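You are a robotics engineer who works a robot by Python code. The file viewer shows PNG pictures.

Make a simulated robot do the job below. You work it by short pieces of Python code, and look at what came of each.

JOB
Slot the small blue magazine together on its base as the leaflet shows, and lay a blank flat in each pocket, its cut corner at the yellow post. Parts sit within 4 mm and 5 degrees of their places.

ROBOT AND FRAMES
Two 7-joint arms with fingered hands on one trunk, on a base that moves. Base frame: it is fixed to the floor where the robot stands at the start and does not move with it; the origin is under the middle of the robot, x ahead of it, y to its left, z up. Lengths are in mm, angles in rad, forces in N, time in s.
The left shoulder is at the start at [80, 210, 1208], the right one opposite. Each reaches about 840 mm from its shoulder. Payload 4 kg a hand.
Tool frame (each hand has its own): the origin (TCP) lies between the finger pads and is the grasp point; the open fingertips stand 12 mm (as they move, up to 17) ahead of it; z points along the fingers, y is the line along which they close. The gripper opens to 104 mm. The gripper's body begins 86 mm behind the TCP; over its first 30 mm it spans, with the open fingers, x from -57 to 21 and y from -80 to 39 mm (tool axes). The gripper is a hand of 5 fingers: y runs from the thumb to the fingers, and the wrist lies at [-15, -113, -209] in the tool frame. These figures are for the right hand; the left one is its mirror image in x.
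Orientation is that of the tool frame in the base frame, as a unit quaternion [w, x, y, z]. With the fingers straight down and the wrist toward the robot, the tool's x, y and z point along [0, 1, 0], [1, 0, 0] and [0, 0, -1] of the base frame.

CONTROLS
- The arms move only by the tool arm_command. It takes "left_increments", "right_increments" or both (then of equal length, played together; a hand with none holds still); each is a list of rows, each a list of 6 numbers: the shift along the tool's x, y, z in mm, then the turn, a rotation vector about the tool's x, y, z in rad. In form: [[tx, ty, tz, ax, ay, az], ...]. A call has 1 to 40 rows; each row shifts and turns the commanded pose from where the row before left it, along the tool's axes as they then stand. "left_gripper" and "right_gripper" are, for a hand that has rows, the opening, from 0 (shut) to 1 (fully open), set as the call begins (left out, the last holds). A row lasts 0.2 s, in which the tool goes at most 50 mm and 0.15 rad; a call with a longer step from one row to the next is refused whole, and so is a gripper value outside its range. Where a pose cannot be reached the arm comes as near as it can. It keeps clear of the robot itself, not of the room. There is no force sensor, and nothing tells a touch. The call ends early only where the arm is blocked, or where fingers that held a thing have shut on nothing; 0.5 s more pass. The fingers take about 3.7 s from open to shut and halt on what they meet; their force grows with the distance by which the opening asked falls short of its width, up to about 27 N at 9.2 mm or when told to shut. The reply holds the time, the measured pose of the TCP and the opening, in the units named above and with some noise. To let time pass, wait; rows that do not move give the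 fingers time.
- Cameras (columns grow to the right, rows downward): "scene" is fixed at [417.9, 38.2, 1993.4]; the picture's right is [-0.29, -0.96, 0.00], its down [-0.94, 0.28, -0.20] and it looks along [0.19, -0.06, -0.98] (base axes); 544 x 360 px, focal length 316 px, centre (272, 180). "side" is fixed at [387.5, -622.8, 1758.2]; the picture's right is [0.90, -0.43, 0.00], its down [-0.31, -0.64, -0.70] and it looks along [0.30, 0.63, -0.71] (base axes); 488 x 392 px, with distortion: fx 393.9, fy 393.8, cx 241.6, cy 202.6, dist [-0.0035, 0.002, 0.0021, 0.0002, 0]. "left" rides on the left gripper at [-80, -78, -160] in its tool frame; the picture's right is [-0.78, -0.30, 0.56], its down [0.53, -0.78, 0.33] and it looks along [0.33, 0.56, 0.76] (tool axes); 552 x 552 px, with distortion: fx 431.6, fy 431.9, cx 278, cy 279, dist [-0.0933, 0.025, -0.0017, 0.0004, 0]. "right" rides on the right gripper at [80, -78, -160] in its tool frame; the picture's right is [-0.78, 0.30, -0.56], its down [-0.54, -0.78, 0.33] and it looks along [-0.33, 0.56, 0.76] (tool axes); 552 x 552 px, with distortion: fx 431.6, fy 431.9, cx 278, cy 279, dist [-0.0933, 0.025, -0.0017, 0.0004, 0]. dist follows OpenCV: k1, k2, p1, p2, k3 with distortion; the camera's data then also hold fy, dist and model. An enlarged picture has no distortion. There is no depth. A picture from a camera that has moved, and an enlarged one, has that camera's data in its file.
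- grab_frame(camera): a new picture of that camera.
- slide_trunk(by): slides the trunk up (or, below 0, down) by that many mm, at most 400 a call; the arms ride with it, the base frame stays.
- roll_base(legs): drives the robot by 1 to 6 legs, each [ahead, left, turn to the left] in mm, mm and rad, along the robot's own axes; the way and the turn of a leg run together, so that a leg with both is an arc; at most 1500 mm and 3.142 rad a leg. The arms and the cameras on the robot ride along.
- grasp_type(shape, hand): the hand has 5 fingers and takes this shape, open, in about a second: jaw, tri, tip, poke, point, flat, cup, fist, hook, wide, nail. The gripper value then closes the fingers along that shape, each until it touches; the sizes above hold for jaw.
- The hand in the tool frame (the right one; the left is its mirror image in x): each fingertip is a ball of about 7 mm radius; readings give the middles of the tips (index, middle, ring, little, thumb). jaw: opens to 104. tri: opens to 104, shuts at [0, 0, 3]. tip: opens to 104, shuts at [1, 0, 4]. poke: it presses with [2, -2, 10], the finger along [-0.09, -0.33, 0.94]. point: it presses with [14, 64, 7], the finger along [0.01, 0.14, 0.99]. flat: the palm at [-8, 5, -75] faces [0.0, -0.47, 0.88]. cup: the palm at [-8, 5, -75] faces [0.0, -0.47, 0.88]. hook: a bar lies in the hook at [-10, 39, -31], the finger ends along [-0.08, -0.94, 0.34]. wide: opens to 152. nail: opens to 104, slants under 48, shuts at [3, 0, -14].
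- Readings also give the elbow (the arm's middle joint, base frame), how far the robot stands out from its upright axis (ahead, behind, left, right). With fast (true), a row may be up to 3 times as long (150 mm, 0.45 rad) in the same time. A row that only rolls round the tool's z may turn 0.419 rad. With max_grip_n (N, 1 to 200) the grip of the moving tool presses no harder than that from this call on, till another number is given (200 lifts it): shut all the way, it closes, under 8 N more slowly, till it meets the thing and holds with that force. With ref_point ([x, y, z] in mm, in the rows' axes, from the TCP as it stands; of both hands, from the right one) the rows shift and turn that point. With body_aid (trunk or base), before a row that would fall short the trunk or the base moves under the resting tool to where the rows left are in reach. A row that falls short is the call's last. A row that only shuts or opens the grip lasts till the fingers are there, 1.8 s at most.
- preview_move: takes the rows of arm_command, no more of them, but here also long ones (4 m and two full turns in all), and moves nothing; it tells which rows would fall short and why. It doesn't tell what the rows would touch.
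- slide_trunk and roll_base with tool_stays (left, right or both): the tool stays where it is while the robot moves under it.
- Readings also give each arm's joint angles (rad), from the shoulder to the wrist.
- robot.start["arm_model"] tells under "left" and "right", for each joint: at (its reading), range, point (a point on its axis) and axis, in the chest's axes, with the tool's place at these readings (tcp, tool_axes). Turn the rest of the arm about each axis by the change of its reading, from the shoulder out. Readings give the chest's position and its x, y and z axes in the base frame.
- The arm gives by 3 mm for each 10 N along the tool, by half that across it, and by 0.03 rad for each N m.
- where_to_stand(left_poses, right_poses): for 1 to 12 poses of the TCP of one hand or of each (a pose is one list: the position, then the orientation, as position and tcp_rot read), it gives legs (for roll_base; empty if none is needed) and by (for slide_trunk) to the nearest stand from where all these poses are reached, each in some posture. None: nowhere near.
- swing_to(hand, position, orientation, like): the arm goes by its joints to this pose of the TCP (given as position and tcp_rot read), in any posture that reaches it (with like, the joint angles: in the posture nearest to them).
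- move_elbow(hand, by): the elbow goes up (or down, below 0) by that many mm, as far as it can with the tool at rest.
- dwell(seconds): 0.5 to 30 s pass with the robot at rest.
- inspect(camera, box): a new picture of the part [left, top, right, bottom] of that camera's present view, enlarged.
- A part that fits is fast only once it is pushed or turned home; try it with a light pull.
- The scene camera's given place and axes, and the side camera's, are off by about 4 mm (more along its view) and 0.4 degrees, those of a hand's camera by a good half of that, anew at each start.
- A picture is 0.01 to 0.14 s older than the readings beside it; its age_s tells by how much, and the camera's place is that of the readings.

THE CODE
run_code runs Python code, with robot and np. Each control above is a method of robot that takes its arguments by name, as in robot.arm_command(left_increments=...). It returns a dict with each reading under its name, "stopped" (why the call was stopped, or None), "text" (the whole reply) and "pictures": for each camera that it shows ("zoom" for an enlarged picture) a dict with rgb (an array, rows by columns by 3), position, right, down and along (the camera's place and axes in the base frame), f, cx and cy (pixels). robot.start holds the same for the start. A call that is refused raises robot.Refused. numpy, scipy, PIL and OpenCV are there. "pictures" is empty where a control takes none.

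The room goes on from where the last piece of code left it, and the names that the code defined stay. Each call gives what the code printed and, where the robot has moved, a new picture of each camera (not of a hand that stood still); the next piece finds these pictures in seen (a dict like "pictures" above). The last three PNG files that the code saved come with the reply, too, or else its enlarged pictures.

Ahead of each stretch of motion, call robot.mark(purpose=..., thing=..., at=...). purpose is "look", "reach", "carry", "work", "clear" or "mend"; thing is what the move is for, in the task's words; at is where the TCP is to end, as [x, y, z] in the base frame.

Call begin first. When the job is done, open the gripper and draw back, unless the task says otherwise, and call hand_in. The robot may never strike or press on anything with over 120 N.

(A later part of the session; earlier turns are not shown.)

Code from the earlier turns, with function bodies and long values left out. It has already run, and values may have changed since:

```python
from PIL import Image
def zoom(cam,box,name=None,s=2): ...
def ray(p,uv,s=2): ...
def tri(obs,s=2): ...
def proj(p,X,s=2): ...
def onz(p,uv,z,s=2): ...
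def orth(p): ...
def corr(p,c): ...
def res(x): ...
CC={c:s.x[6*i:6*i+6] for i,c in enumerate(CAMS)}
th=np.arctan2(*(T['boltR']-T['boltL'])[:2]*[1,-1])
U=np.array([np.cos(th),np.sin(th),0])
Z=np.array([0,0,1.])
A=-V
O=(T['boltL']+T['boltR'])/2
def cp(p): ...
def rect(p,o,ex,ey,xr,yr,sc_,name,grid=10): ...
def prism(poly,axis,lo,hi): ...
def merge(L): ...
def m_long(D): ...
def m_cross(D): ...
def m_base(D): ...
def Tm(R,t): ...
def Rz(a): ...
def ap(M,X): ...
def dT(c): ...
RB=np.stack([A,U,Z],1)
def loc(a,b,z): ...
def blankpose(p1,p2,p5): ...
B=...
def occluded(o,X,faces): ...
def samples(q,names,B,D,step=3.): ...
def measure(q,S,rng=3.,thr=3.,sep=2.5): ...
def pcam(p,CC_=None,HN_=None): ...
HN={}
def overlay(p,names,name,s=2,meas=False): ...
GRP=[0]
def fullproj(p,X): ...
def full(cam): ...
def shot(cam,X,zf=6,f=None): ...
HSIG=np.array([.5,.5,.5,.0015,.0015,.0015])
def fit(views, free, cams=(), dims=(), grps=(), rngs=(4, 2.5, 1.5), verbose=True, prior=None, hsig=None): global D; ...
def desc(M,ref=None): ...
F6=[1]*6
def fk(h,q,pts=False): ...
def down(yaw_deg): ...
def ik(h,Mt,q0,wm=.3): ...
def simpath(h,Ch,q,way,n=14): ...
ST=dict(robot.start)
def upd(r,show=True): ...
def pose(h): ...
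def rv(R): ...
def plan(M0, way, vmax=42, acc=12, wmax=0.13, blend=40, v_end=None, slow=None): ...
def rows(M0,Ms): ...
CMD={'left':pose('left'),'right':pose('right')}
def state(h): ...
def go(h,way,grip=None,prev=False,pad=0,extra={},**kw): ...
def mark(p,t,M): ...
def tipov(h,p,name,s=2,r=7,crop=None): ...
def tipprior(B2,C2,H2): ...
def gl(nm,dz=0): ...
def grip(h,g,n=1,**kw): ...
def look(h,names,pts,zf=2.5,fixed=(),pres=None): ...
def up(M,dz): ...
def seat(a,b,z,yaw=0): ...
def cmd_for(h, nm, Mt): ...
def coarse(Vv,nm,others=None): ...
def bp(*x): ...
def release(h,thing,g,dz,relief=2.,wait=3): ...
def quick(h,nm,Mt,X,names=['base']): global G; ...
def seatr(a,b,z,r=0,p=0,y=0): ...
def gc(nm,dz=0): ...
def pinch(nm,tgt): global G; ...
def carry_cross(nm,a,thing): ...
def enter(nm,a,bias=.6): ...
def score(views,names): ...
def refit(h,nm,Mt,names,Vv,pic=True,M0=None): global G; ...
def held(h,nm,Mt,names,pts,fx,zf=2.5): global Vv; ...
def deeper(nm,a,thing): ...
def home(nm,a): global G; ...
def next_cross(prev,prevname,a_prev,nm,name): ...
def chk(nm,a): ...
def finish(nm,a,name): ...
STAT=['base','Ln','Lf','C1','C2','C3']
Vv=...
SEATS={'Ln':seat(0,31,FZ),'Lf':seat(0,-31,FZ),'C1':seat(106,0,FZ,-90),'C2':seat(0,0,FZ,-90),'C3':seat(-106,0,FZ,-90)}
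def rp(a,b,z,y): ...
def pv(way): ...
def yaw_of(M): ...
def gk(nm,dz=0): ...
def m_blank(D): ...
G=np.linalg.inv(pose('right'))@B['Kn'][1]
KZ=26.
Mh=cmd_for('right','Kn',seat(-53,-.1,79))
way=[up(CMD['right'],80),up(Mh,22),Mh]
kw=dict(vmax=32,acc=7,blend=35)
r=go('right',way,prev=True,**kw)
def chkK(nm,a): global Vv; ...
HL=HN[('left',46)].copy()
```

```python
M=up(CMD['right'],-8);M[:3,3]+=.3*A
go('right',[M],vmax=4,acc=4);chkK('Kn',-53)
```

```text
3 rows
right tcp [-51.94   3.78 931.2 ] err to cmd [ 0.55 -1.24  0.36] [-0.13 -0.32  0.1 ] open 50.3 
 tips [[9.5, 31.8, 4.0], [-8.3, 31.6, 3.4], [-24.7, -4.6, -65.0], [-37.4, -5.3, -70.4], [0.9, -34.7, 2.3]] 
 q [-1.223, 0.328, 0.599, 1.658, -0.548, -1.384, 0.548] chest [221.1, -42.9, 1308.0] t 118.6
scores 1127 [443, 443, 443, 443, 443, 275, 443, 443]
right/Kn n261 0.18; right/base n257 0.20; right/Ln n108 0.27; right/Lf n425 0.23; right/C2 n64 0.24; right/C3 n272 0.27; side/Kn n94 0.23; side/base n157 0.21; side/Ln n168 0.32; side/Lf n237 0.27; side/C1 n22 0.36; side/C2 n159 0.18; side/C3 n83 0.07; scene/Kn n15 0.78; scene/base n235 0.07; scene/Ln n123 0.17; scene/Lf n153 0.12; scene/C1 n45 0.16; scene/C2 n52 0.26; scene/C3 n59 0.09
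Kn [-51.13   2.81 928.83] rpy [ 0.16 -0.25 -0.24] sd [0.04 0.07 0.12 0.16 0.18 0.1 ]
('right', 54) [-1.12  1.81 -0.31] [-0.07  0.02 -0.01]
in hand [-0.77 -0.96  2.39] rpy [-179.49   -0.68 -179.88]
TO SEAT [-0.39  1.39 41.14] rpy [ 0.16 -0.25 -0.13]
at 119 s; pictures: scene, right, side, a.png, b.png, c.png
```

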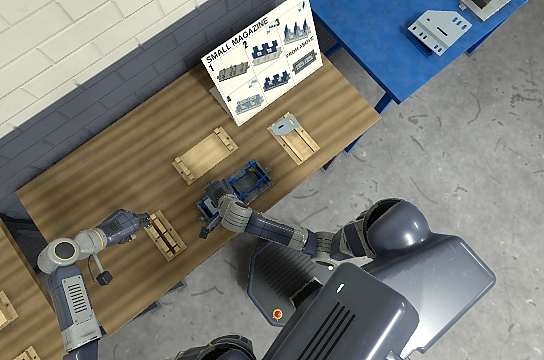

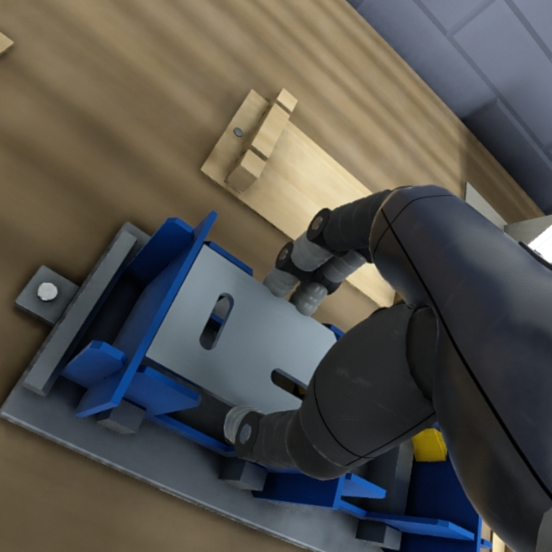

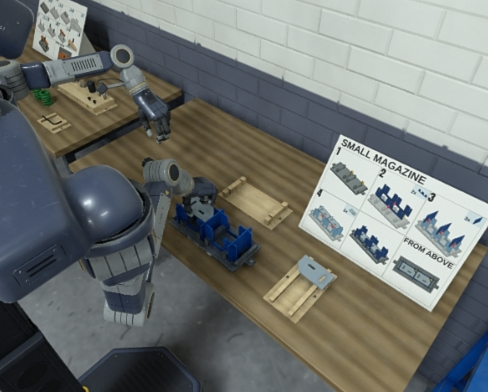

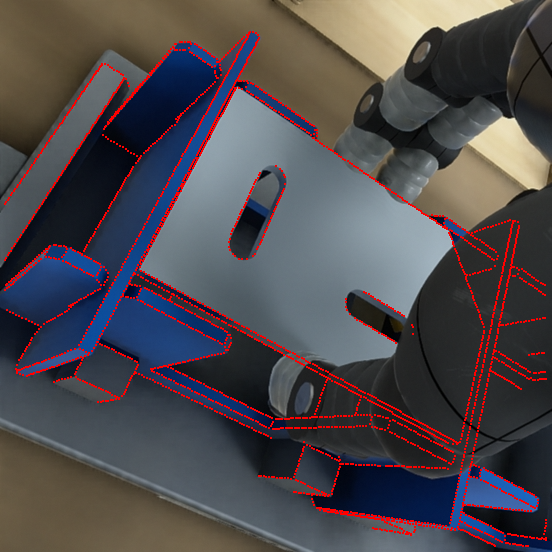

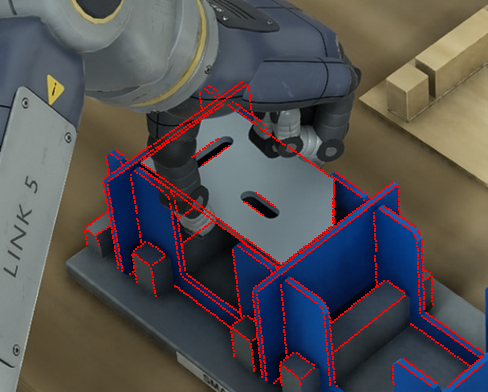

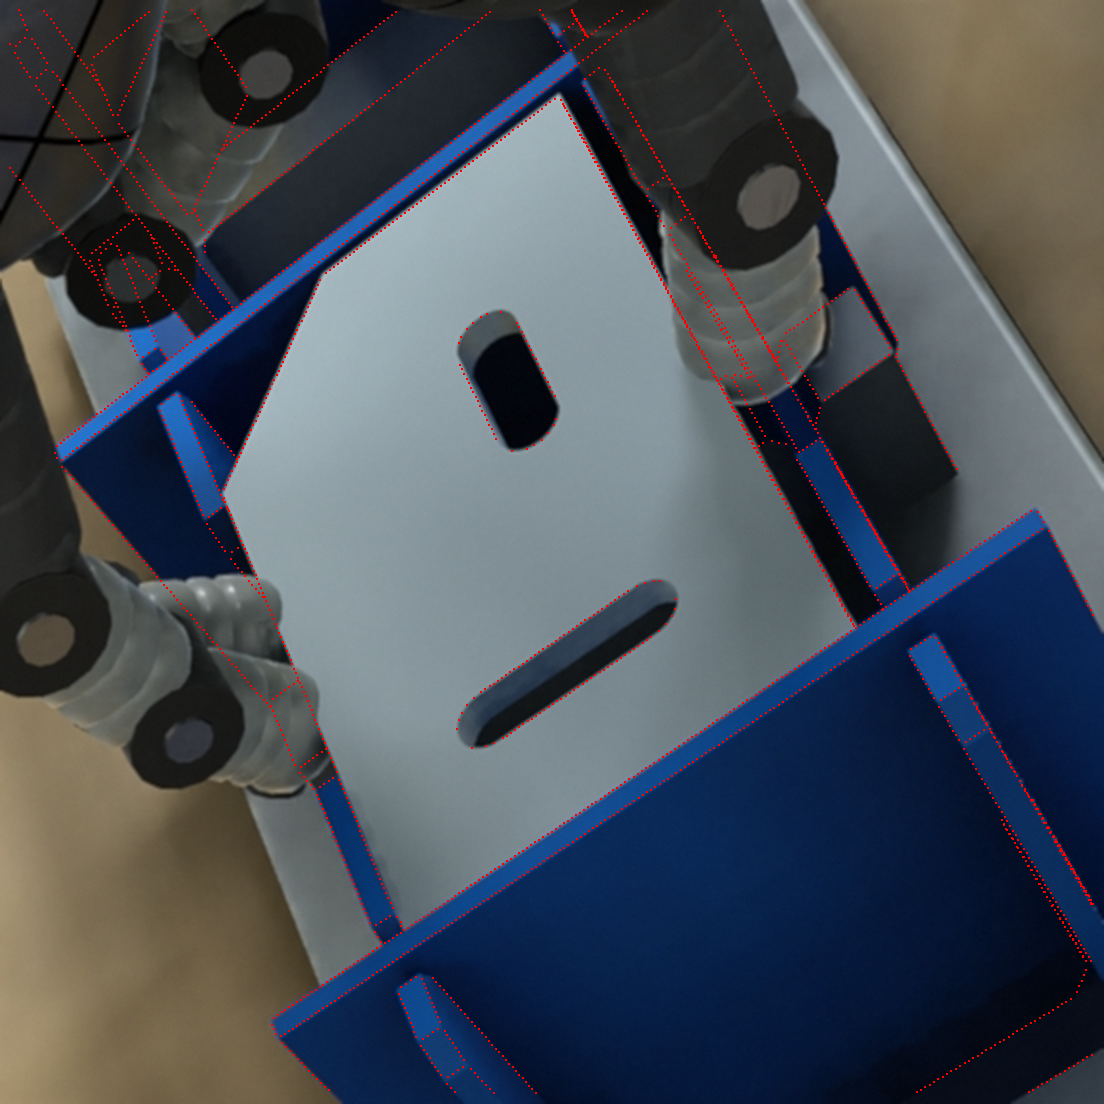

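```python
fl=full('left');pl=shot('left',loc(-53,0,915),4,fl);Image.fromarray(pl['rgb']).resize((1104,1104)).save('d.png')
Pi=np.linalg.inv(pose('right'))
def onx(p,uv,x,s):
    o,d=ray(pcam(p),uv,s);o=ap(Pi,o);d=Pi[:3,:3]@d;return o+d*(x-o[0])/d[0]
off=proj(pcam(pl),ap(B['Kn'][1],[28,28,0]))-np.array([223,493])
print('ring PIP',onx(pl,off+[132,279],-20,2),'little PIP',onx(Vv[1][0],(325,154),-50,1),'little DIP',onx(Vv[1][0],(290,149),-46,1))
go('right',[cmd_for('right','Kn',seat(-53.1,0,60)),cmd_for('right','Kn',seat(-53.1,-.1,36))],vmax=6,acc=4,blend=3);chkK('Kn',-53)
```

```text
ring PIP [-20.    17.9  -36.27] little PIP [-50.     4.05 -45.24] little DIP [-46.   -13.21 -58.4 ]
7 rows
right tcp [-51.97   0.78 899.5 ] err to cmd [ 0.22 -2.76 -0.21] [-0.09  0.04 -0.18] open 49.9 
 tips [[7.7, 33.2, 3.8], [-7.3, 32.2, 4.3], [-24.7, -4.6, -65.0], [-37.4, -5.3, -70.4], [-0.2, -33.8, 3.2]] 
 q [-1.23, 0.269, 0.599, 1.606, -0.524, -1.3, 0.614] chest [221.0, -43.0, 1308.0] t 120.5
scores 1199 [206, 206, 206, 206, 206, 104, 206, 206]
right/Kn n147 0.24; right/base n312 0.12; right/Ln n147 0.07; right/Lf n341 0.21; right/C2 n76 0.18; right/C3 n342 0.33; side/Kn n49 0.60; side/base n152 0.20; side/Ln n147 0.37; side/Lf n212 0.27; side/C1 n22 0.33; side/C2 n174 0.19; side/C3 n70 0.08; scene/Kn n47 0.18; scene/base n257 0.07; scene/Ln n126 0.15; scene/Lf n171 0.10; scene/C1 n45 0.16; scene/C2 n27 0.23; scene/C3 n102 0.11
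Kn [-50.04   0.2  896.25] rpy [ 0.16 -0.57 -0.22] sd [0.04 0.08 0.14 0.2  0.2  0.13]
('right', 55) [-0.06  1.26  0.64] [ 0.01 -0.07 -0.  ]
in hand [-1.92 -0.54  3.26] rpy [-179.36    0.25  179.95]
TO SEAT [ 0.71 -1.22  8.55] rpy [ 0.16 -0.57 -0.11]
at 120 s; pictures: scene, right, side, a.png, b.png, c.png
```

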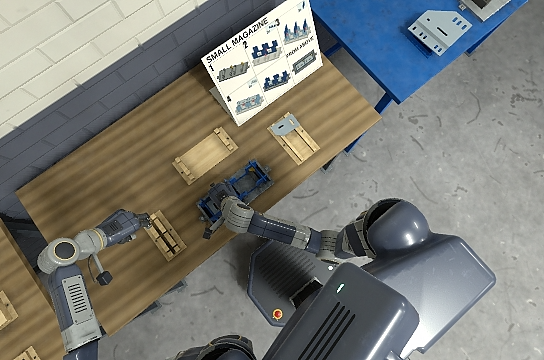

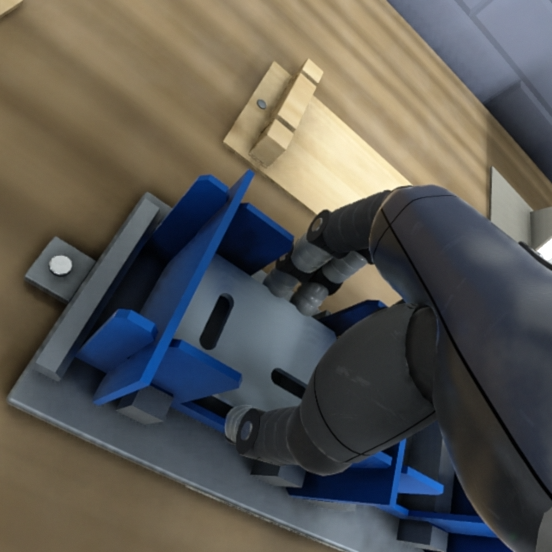

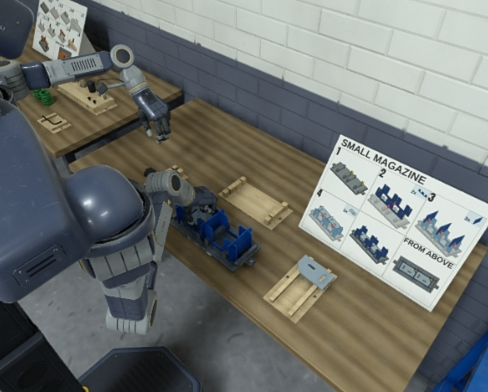

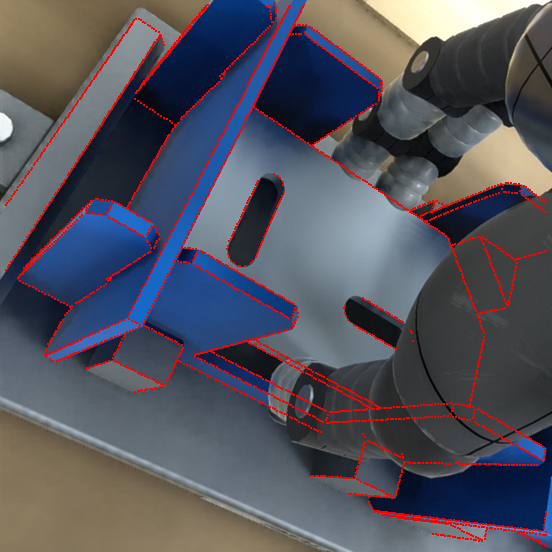

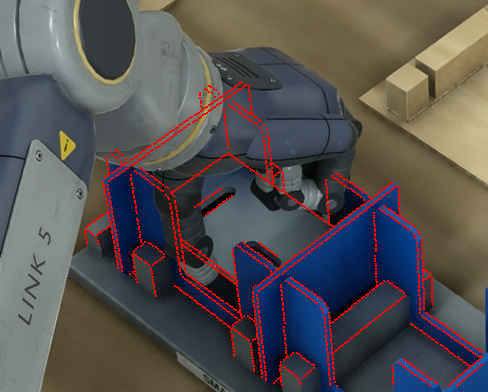

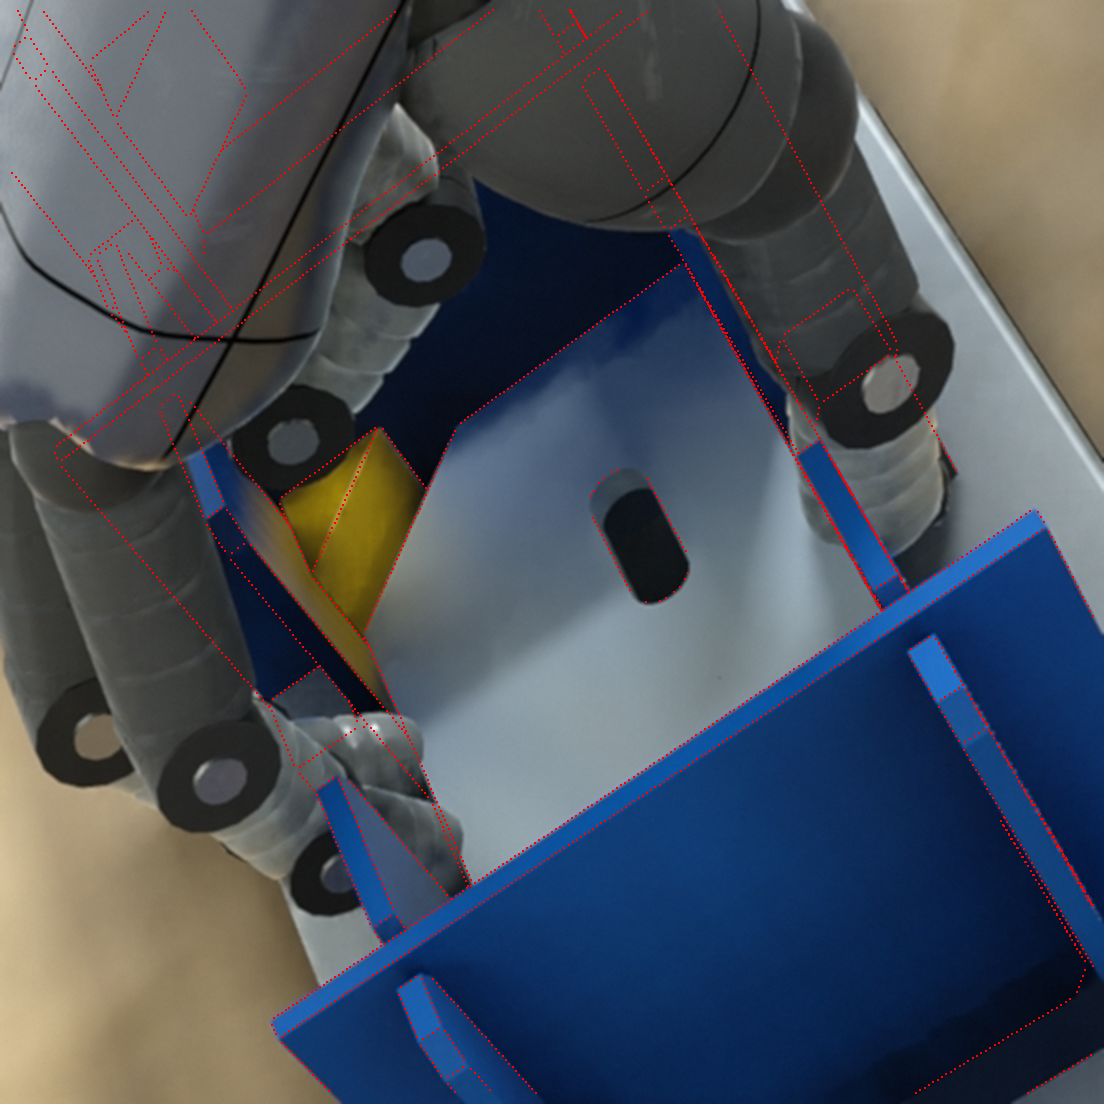

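```python
M=up(CMD['right'],-8.6);M[:3,3]+=-.6*A+.8*U
go('right',[M],vmax=4,acc=4);chkK('Kn',-53)
```

```text
4 rows
right tcp [-52.43   1.5  890.8 ] err to cmd [ 0.36 -2.83 -0.31] [-0.06  0.2  -0.18] open 49.9 
 tips [[9.1, 31.5, 4.2], [-7.3, 32.2, 4.3], [-24.7, -4.6, -65.0], [-37.4, -5.3, -70.4], [-0.2, -33.8, 3.2]] 
 q [-1.229, 0.262, 0.599, 1.585, -0.522, -1.276, 0.628] chest [221.1, -43.0, 1308.0] t 121.5
scores 1166 [232, 232, 232, 232, 232, 147, 233, 144]
right/Kn n145 0.25; right/base n323 0.12; right/Ln n146 0.08; right/Lf n310 0.17; right/C2 n61 0.21; right/C3 n350 0.34; side/Kn n43 0.16; side/base n151 0.21; side/Ln n142 0.39; side/Lf n188 0.27; side/C1 n22 0.34; side/C2 n159 0.17; side/C3 n62 0.09; scene/Kn n43 0.15; scene/base n259 0.07; scene/Ln n125 0.15; scene/Lf n161 0.11; scene/C1 n45 0.15; scene/C2 n27 0.29; scene/C3 n100 0.11
Kn [-50.02   1.18 888.82] rpy [-0.58 -0.29  0.59] sd [0.04 0.07 0.13 0.19 0.18 0.14]
('right', 56) [-1.84 -0.54 -0.79] [ 0.01 -0.03  0.08]
in hand [-2.41 -0.3   1.99] rpy [179.86   0.13 179.14]
TO SEAT [ 0.73 -0.24  1.12] rpy [-0.58 -0.29  0.7 ]
at 121 s; pictures: scene, right, side, a.png, b.png, c.png
```

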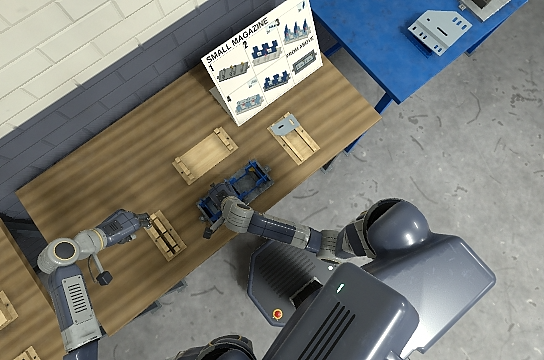

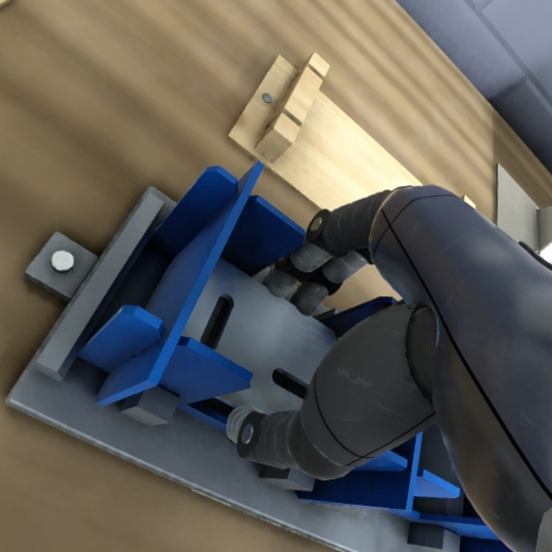

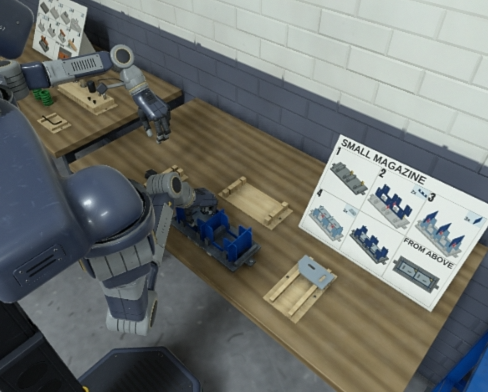

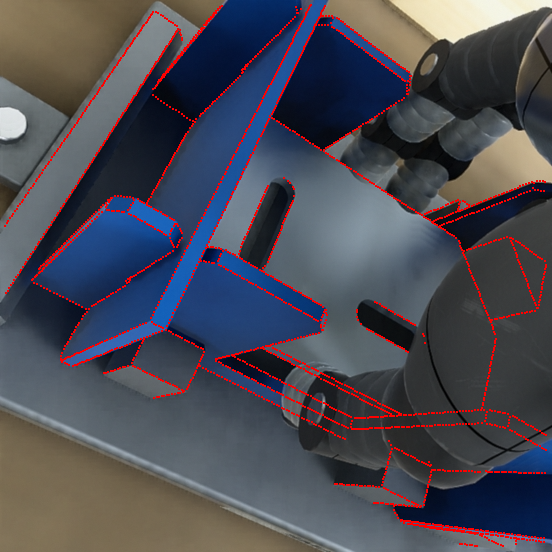

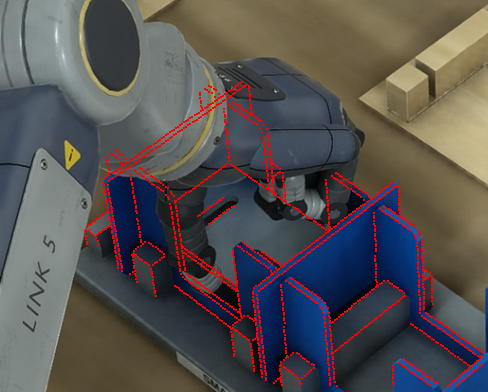

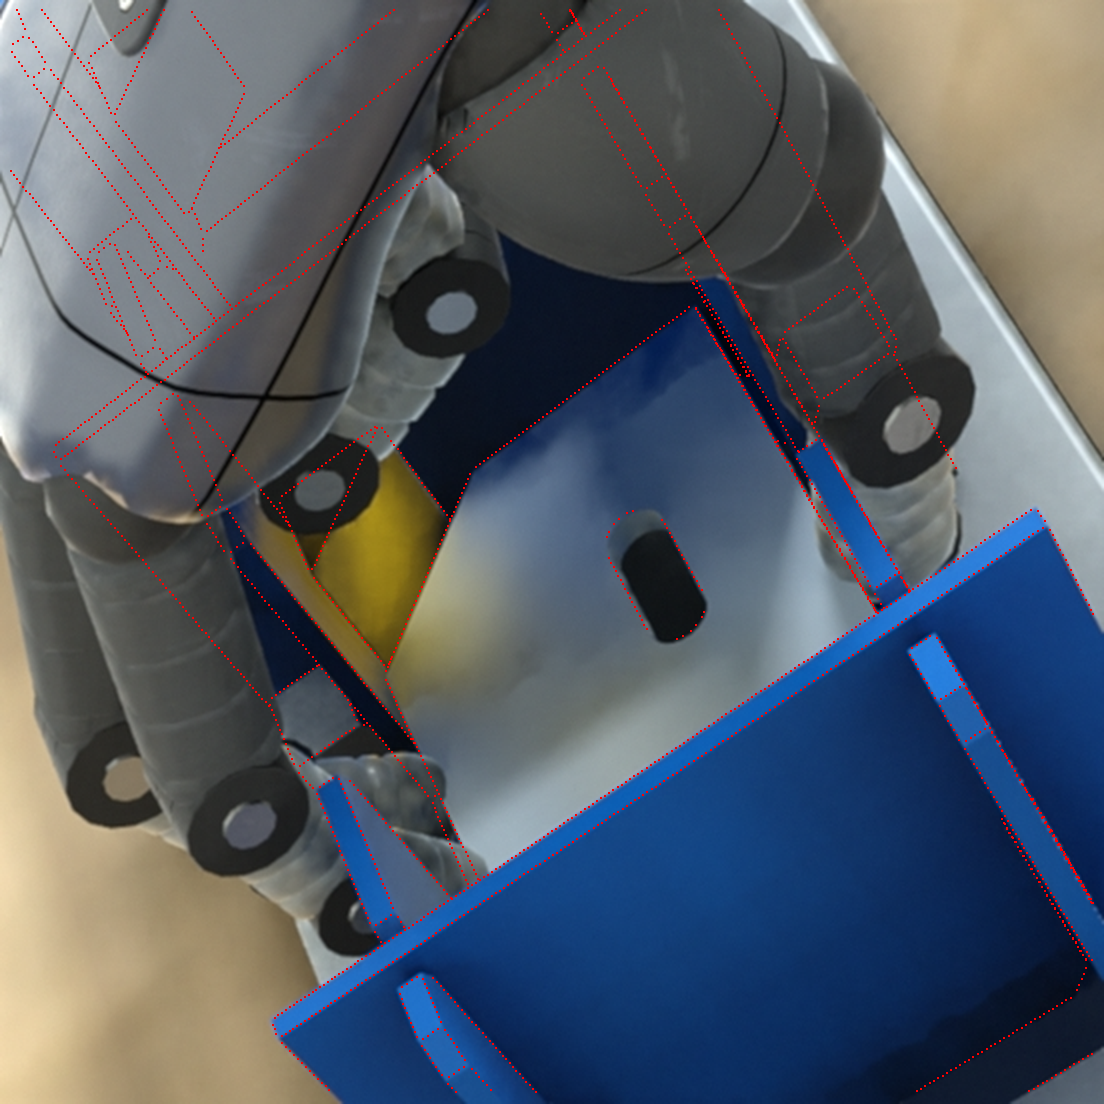

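```python
def releaseK(thing):
    M0=CMD['right'];sh=M0[:3,:3]@np.array([.8,-2,0])
    Ma=up(M0,-.5);Mb=Ma.copy();Mb[:3,3]+=.5*sh;M1=up(M0,1);M1[:3,3]+=sh;M2=up(M1,72);mark('clear',thing,M2)
    Ms=[Ma,Ma,Mb,M1]+plan(M1,[M2],vmax=18,acc=6)
    r=upd(robot.arm_command(right_increments=rows(M0,Ms),right_gripper=.66));CMD['right']=M2;state('right')
    if r['stopped']:print(r['text']);CMD['right']=pose('right')
releaseK('near blank')
def survey(names):
    fr=full('right');fl=full('left')
    Vs=[(shot('right',loc(0,0,890),1.5,fr),names,names),(shot('left',loc(0,0,890),3,fl),names,names)]+[(shot(c,loc(0,0,890)),names,names) for c in('side','scene')]
    HN[('left',GRP[0])]=HL.copy();gs=[('right',GRP[0]),('left',GRP[0])]
    fit([(p,STAT,names) for p,_,_ in Vs],{},grps=gs,rngs=(8,4,2),hsig=HSIG*3,verbose=False)
    fit(Vs,{k:F6 for k in names[1:]},grps=gs,rngs=(4,2,1.5),hsig=HSIG*3,verbose=False)
    for k in names[1:]:print(k,desc(B[k][1],SEATS[k]))
    overlay(Vs[0][0],names,'a.png',s=1);overlay(Vs[1][0],names,'b.png',s=2);overlay(Vs[2][0],names,'c.png',s=1);return Vs
SEATS['Kn']=seat(-53,0,KZ);SEATS['Kf']=seat(53,0,KZ);B['Kn'][1]=seat(-52.4,-.2,KZ,.5)
Vs=survey(STAT+['Kn'])
```

```text
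right tcp [-52.21   1.52 963.1 ] err to cmd [ 1.39 -0.82 -1.01] [-0.06  0.2  -0.18] open 68.7 
 tips [[8.1, 40.2, 3.9], [-9.1, 42.0, 4.1], [-24.9, -6.7, -54.8], [-37.1, -8.4, -62.0], [0.1, -43.9, 2.9]] 
 q [-1.234, 0.38, 0.616, 1.724, -0.562, -1.468, 0.487] chest [220.9, -42.9, 1308.4] t 124.8
Ln [-0.23 -0.26  0.09] rpy [-1.44  0.05 -0.01]
Lf [-0.12 -0.08  0.01] rpy [ 0.02  0.07 -0.  ]
C1 [-0.23 -0.26  0.04] rpy [-0.04  0.1   0.56]
C2 [-0.31 -0.45  0.09] rpy [-0.02  0.11  0.08]
C3 [-0.32  0.22  0.07] rpy [-0.02  0.08  0.19]
Kn [ 0.27 -0.41  0.09] rpy [ 0.59 -0.07  0.66]
at 125 s; pictures: scene, right, side, a.png, b.png, c.png
```

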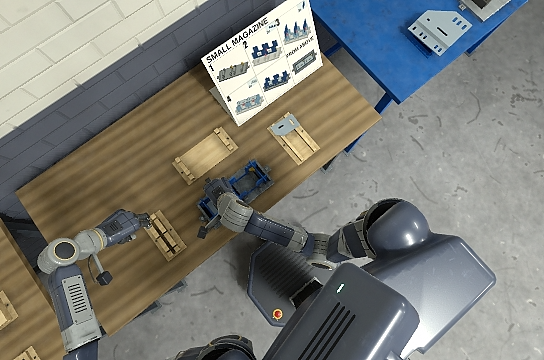

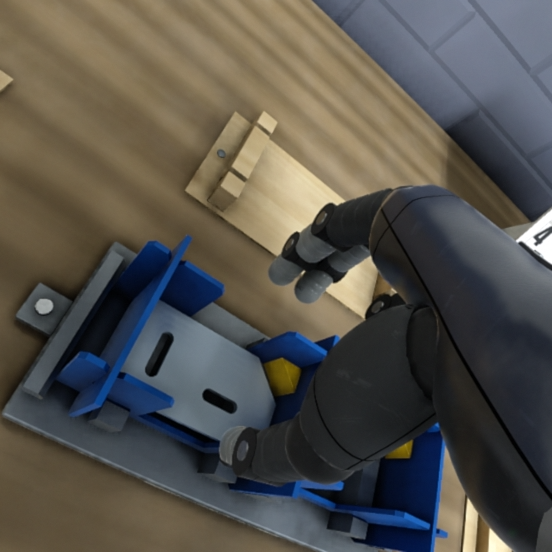

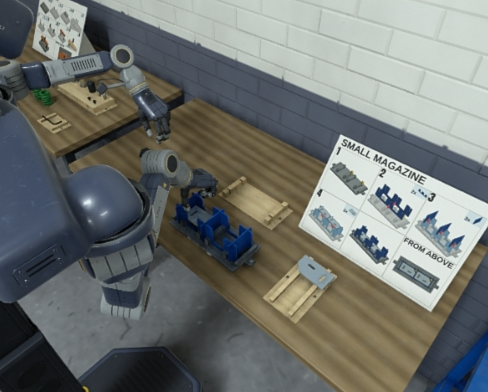

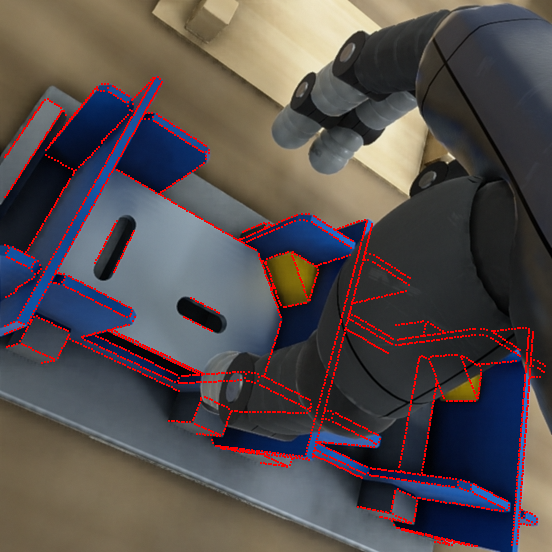

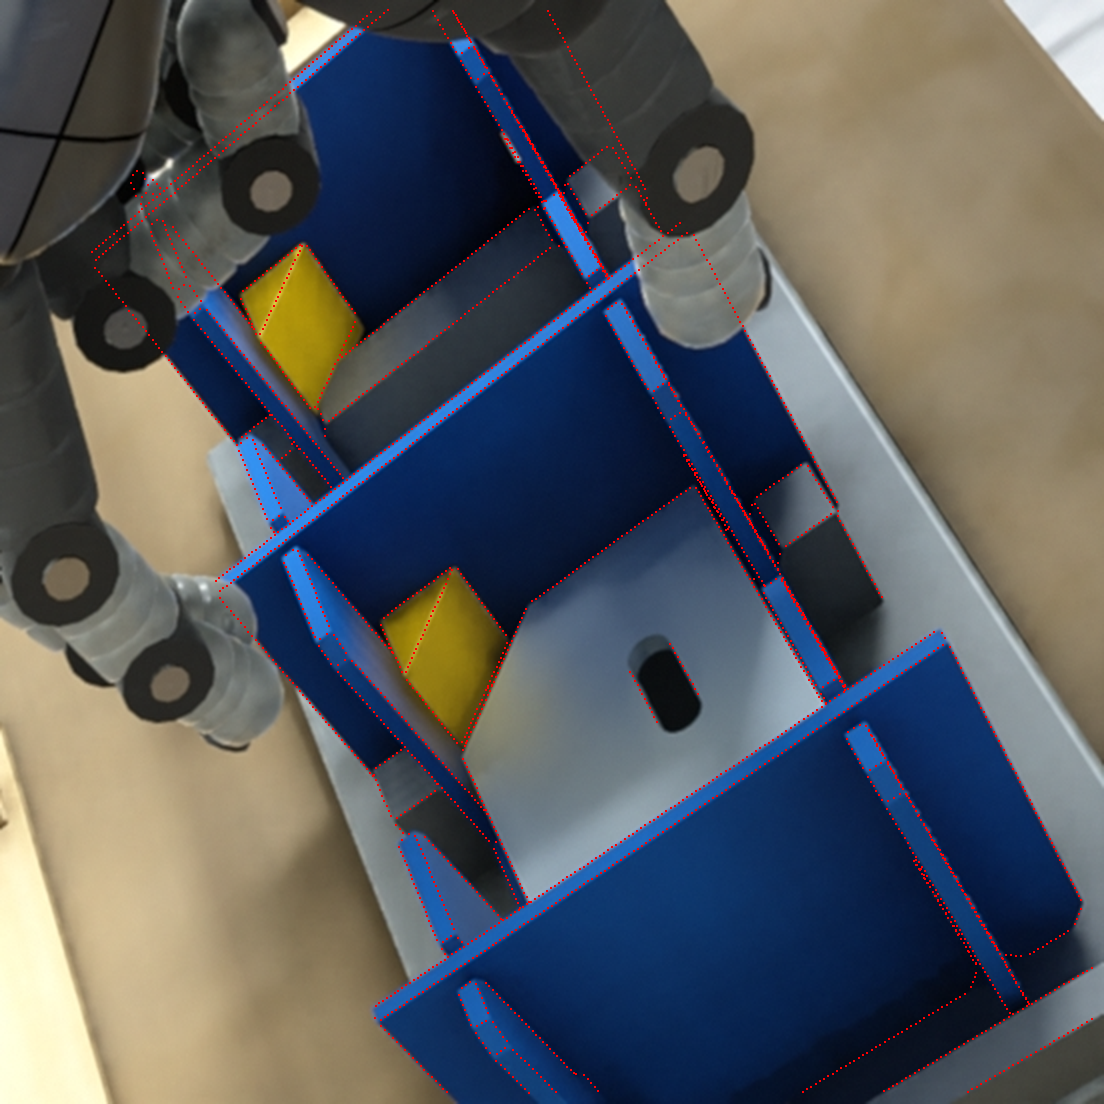

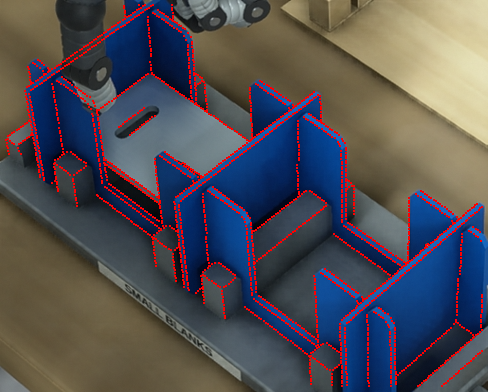

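```python
w=[(305,83,970,-4),(305,83,871,-4),(305,83,960,-4)]
pv(w+[(305+(55-305)*t,83*(1-t),965,-4-176*t) for t in(.25,.5,.75,1)]+[(55,1,940,-180),(55,1,889,-180),(55,1,889,-183),(55,1,889,-186),(55,1,889,-190)])
print(ST['robot x, y, heading'],ST['stands out'])
```

```text
right hand would fall short: row 10, 11, 12 (row 10: joint 7 at its end (1 is at the shoulder); short by 0.0 mm and 0.052 rad; another posture of the arm reaches the last pose; with body_aid the robot looks for a place from which the rows are in reach)

[217.5, -43.9, 0.388] [559.0, 270.0, 540.0, 290.0]
at 125 s; pictures: scene, side
```

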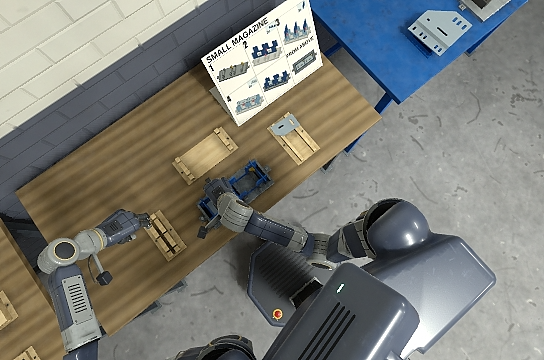

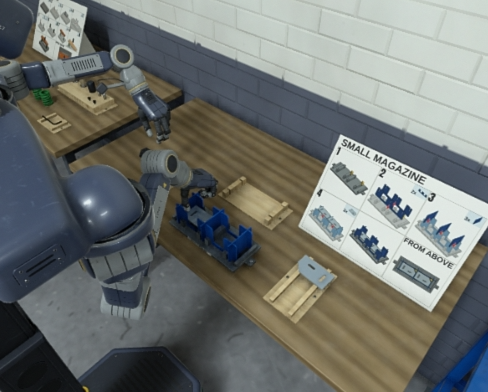

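```python
for (ra,rb,dz) in [(-20,-437,99),(-80,-437,99),(-120,-437,99),(-160,-437,99),(-120,-437,60)]:
    Ch=Tm(Rz(th),loc(ra,rb,1209+dz));Ci=np.linalg.inv(Ch);out=[]
    q0,e,mg=ik('right',Ci@rp(305,83,871,-4),np.array(ST['right_joint angles']));print((ra,rb,dz),'pick',q0,'%.1f %.2f'%(e,mg))
    q,w_=simpath('right',Ch,q0,[(305,83,871,-4),(305,83,965,-4),(55,0,965,-180)])
    print('   up',q,'%.1f %.2f'%w_)
    q,e,mg=ik('right',Ci@rp(55,1,889,-180),q);print('   down',q,'%.1f %.2f'%(e,mg))
```

```text
(-20, -437, 99) pick [-0.43  0.42  1.07  1.47  0.   -1.14 -0.64] 0.0 0.87
   up [-0.76  1.48  1.97  0.95 -1.85 -1.83  2.97] 0.0 0.03
   down [-0.73  1.24  1.82  0.81 -1.57 -1.8   3.  ] 1.6 0.00
(-80, -437, 99) pick [-0.21  0.53  1.09  1.37  0.   -1.18 -0.86] 0.0 0.83
   up [-0.69  1.48  1.96  1.04 -1.91 -1.8   2.81] 0.0 0.19
   down [-0.63  1.28  1.93  0.87 -1.75 -1.74  2.88] 0.0 0.12
(-120, -437, 99) pick [-0.07  0.62  1.11  1.28 -0.02 -1.19 -0.99] 0.0 0.81
   up [-0.62  1.47  1.95  1.08 -1.94 -1.78  2.71] 0.0 0.23
   down [-0.57  1.28  1.92  0.91 -1.78 -1.72  2.78] 0.0 0.22
(-160, -437, 99) pick [ 0.06  0.72  1.14  1.17 -0.07 -1.2  -1.11] 0.0 0.81
   up [-0.55  1.46  1.93  1.09 -1.97 -1.77  2.63] 0.0 0.24
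   down [-0.5   1.27  1.9   0.92 -1.8  -1.71  2.7 ] 0.0 0.30
(-120, -437, 60) pick [-0.09  0.68  1.13  1.37 -0.09 -1.3  -0.98] 0.0 0.71
   up [-0.64  1.57  1.94  1.13 -2.02 -1.82  2.69] 0.0 0.19
   down [-0.6   1.38  1.94  1.   -1.86 -1.75  2.74] 0.0 0.25
at 125 s; pictures: none, as the robot has not moved
```

```python
M=gk('Kf',1.0);mark('reach','far blank',M);M[:3,3]+=-1.2*A+1.2*U+.6*Z
r=go('right',[up(M,100),M],vmax=38,acc=10,blend=40,slow=[(-25,0,12)])
fr=full('right');V4=[(shot('right',loc(303,83,870),1.6,fr),['Kf'],['Kf'])]
fit(V4,{},grps=[('right',GRP[0])],rngs=(14,8,4,2,1.5),hsig=HSIG*4)
print('in hand',desc(B['Kf'][1],pose('right')))
q=pcam(V4[0][0]);q0=corr(V4[0][0],CC['right']+np.array([-1.1,.6,.3,0,0,0]))
Tc=Tm(orth(q),q['position'])@np.linalg.inv(Tm(orth(q0),q0['position']));print('by camera',desc(B['Kf'][1],Tc@pose('right')))
overlay(V4[0][0],['Kf'],'a.png',s=1)
```

```text
17 rows
right tcp [304.21  82.06 870.5 ] err to cmd [ 0.4  -1.7  -1.39] [-0.04 -0.16  0.14] open 68.7 
 tips [[8.1, 40.2, 3.9], [-9.1, 42.0, 4.1], [-24.9, -6.7, -54.8], [-37.1, -8.4, -62.0], [0.1, -43.9, 2.9]] 
 q [-0.372, 0.368, 0.974, 1.489, 0.044, -1.141, -0.593] chest [222.1, -44.3, 1308.3] t 128.8
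right/Kf n214 0.07
('right', 58) [-1.89  0.47  0.7 ] [-0.06 -0.12 -0.04]
in hand [0.24 0.56 1.21] rpy [179.97   0.16   0.14]
by camera [-0.52  0.76  0.25] rpy [179.85   0.1    0.18]
at 129 s; pictures: scene, right, side, a.png
```

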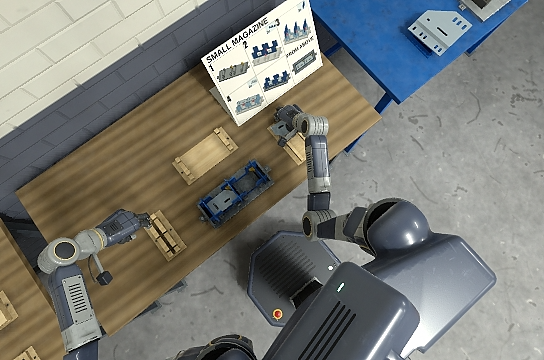

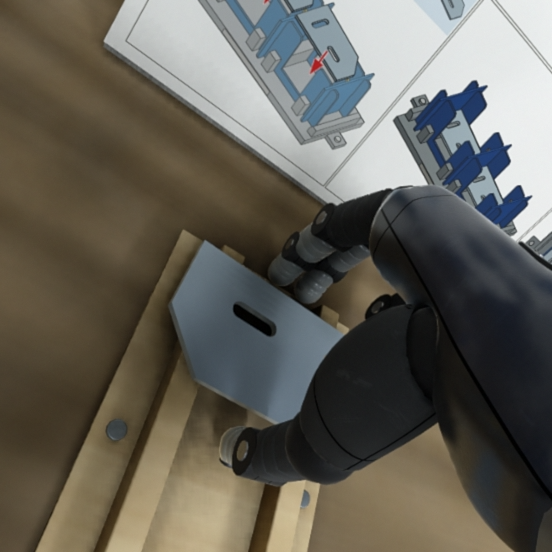

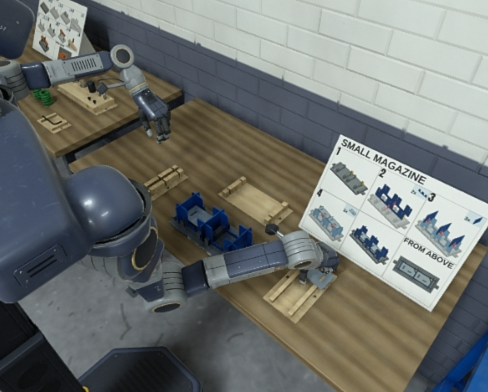

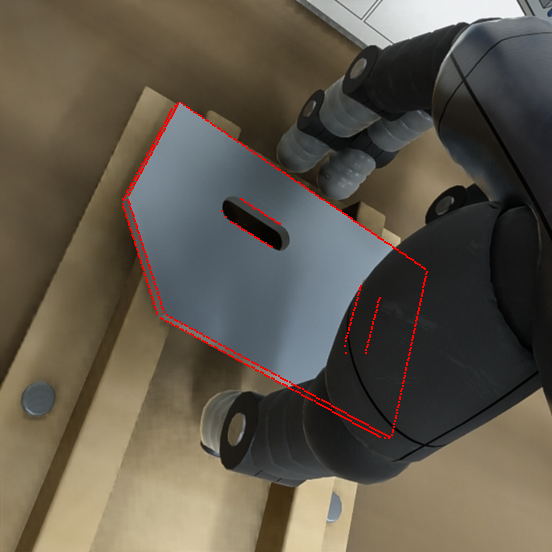

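```python
M=up(CMD['right'],1.5);M[:3,3]+=1.*U-.5*A
r=upd(robot.arm_command(right_increments=rows(CMD['right'],[M])+[[0.]*6]*5,right_gripper=0.,max_grip_n=10));CMD['right']=M;state('right')
def inhand(nm):
    global G
    B[nm][1]=pose('right')@G;p=shot('right',ap(pose('right'),[12,-3,10]),1.7);HN[p['grp']]=np.array([-1.1,.6,.3,0,0,0])
    fit([(p,[nm],[nm])],{nm:F6},rngs=(14,8,4,2,1.5));G=np.linalg.inv(pose('right'))@B[nm][1];print('in hand',desc(B[nm][1],pose('right')));overlay(p,[nm],'a.png',s=1)
G=np.linalg.inv(pose('right'))@B['Kf'][1]
if 47<ST['right_opening']<58:
    mark('carry','far blank',rp(55,1,890,-180))
    go('right',[up(CMD['right'],95)],vmax=22,acc=5,slow=[(0,12,8)]);inhand('Kf')
```

```text
right tcp [304.08  82.   871.8 ] err to cmd [ 0.77 -2.75 -1.59] [-0.04 -0.16  0.14] open 50.6 
 tips [[8.1, 32.0, 4.4], [-8.1, 32.2, 4.0], [-25.4, -8.1, -61.1], [-35.6, -8.3, -66.9], [0.1, -33.8, 3.3]] 
 q [-0.372, 0.372, 0.972, 1.487, 0.04, -1.141, -0.592] chest [222.0, -44.3, 1308.3] t 130.5
10 rows
right tcp [305.14  82.76 967.1 ] err to cmd [ 1.83 -2.   -1.29] [-0.22  0.13  0.14] open 50.3 
 tips [[8.1, 32.0, 4.4], [-8.1, 32.2, 4.0], [-25.2, -4.0, -65.3], [-36.2, -5.4, -70.1], [0.1, -33.8, 3.3]] 
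 q [-0.319, 0.536, 0.925, 1.672, -0.082, -1.447, -0.597] chest [222.4, -44.2, 1308.2] t 132.9
right/Kf n212 0.11
Kf [305.59  83.81 964.97] rpy [ -0.26  -3.15 176.5 ] sd [0.13 0.15 0.3  0.26 0.25 0.16]
in hand [-0.38  1.09  2.12] rpy [179.51   3.03  -0.51]
at 133 s; pictures: scene, right, side, a.png
```

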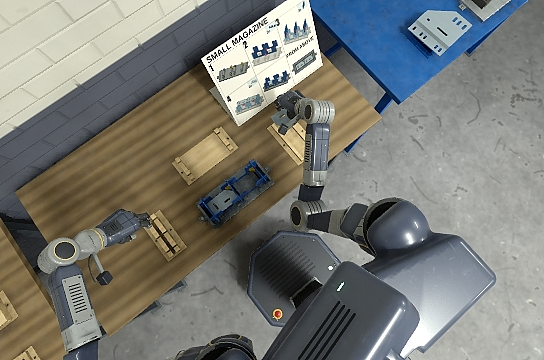

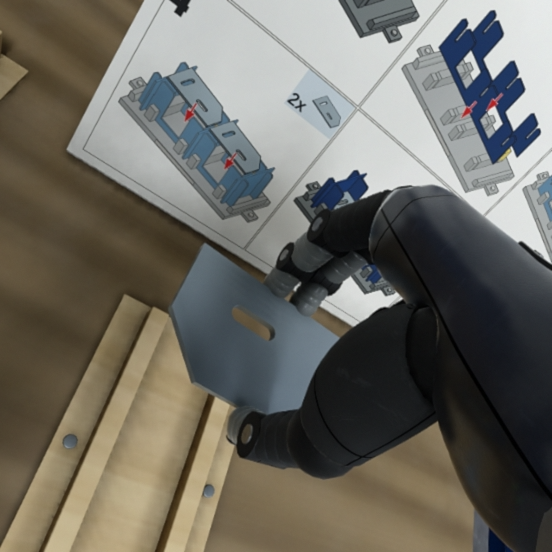

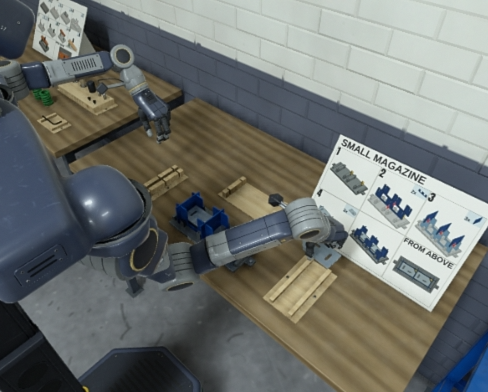

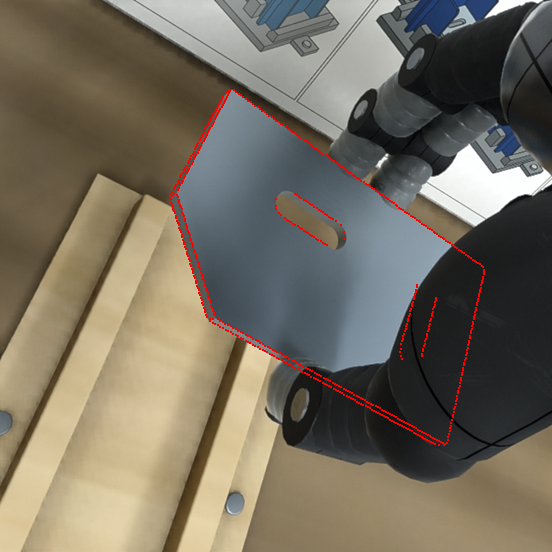

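```python
P0=pose('right');r=upd(robot.roll_base(legs=[[0,100,0]]));print(ST['robot x, y, heading'])
CMD['right']=pose('right');CMD['left']=pose('left');state('right');inhand('Kf')
a0,b0,z0=RB.T@(pose('right')[:3,3]-O)
way=[rp(a0+(55-a0)*t,b0*(1-t)+t,z0,-4-176*t) for t in(.25,.5,.75)]+[rp(55,1,956,-180)];kw=dict(vmax=30,acc=6,wmax=.125,blend=40)
r=go('right',way,prev=True,**kw)
pv([(a0+(55-a0)*t,b0*(1-t)+t,z0,-4-176*t) for t in(.25,.5,.75,1)]+[(55,1,889,-180),(55,1,889,-185),(55,1,889,-190)])
```

```text
[180.1, 44.6, 0.384]
right tcp [205.21  82.06 968.7 ] err to cmd [0. 0. 0.] [0. 0. 0.] open 50.3 
 tips [[8.1, 32.0, 4.4], [-8.1, 32.2, 4.0], [-25.2, -4.0, -65.3], [-36.2, -5.4, -70.1], [0.1, -33.8, 3.3]] 
 q [-0.323, 0.534, 0.927, 1.674, -0.08, -1.447, -0.595] chest [185.2, 50.5, 1308.5] t 134.6
right/Kf n247 0.11
Kf [205.81  84.06 963.71] rpy [ -0.32  -3.12 176.47] sd [0.14 0.17 0.33 0.27 0.26 0.16]
in hand [-0.46  2.05  4.98] rpy [179.52   3.1   -0.48]
30 every row is in reach
right fingertips at the last pose, as now bent (base frame): [[631.0, 29.0, 951.0], [625.0, 44.0, 951.0], [652.0, 73.0, 1020.0], [649.0, 85.0, 1026.0], [689.0, 62.0, 952.0]]
every row is in reach
at 135 s; pictures: scene, right, left, side, a.png
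```

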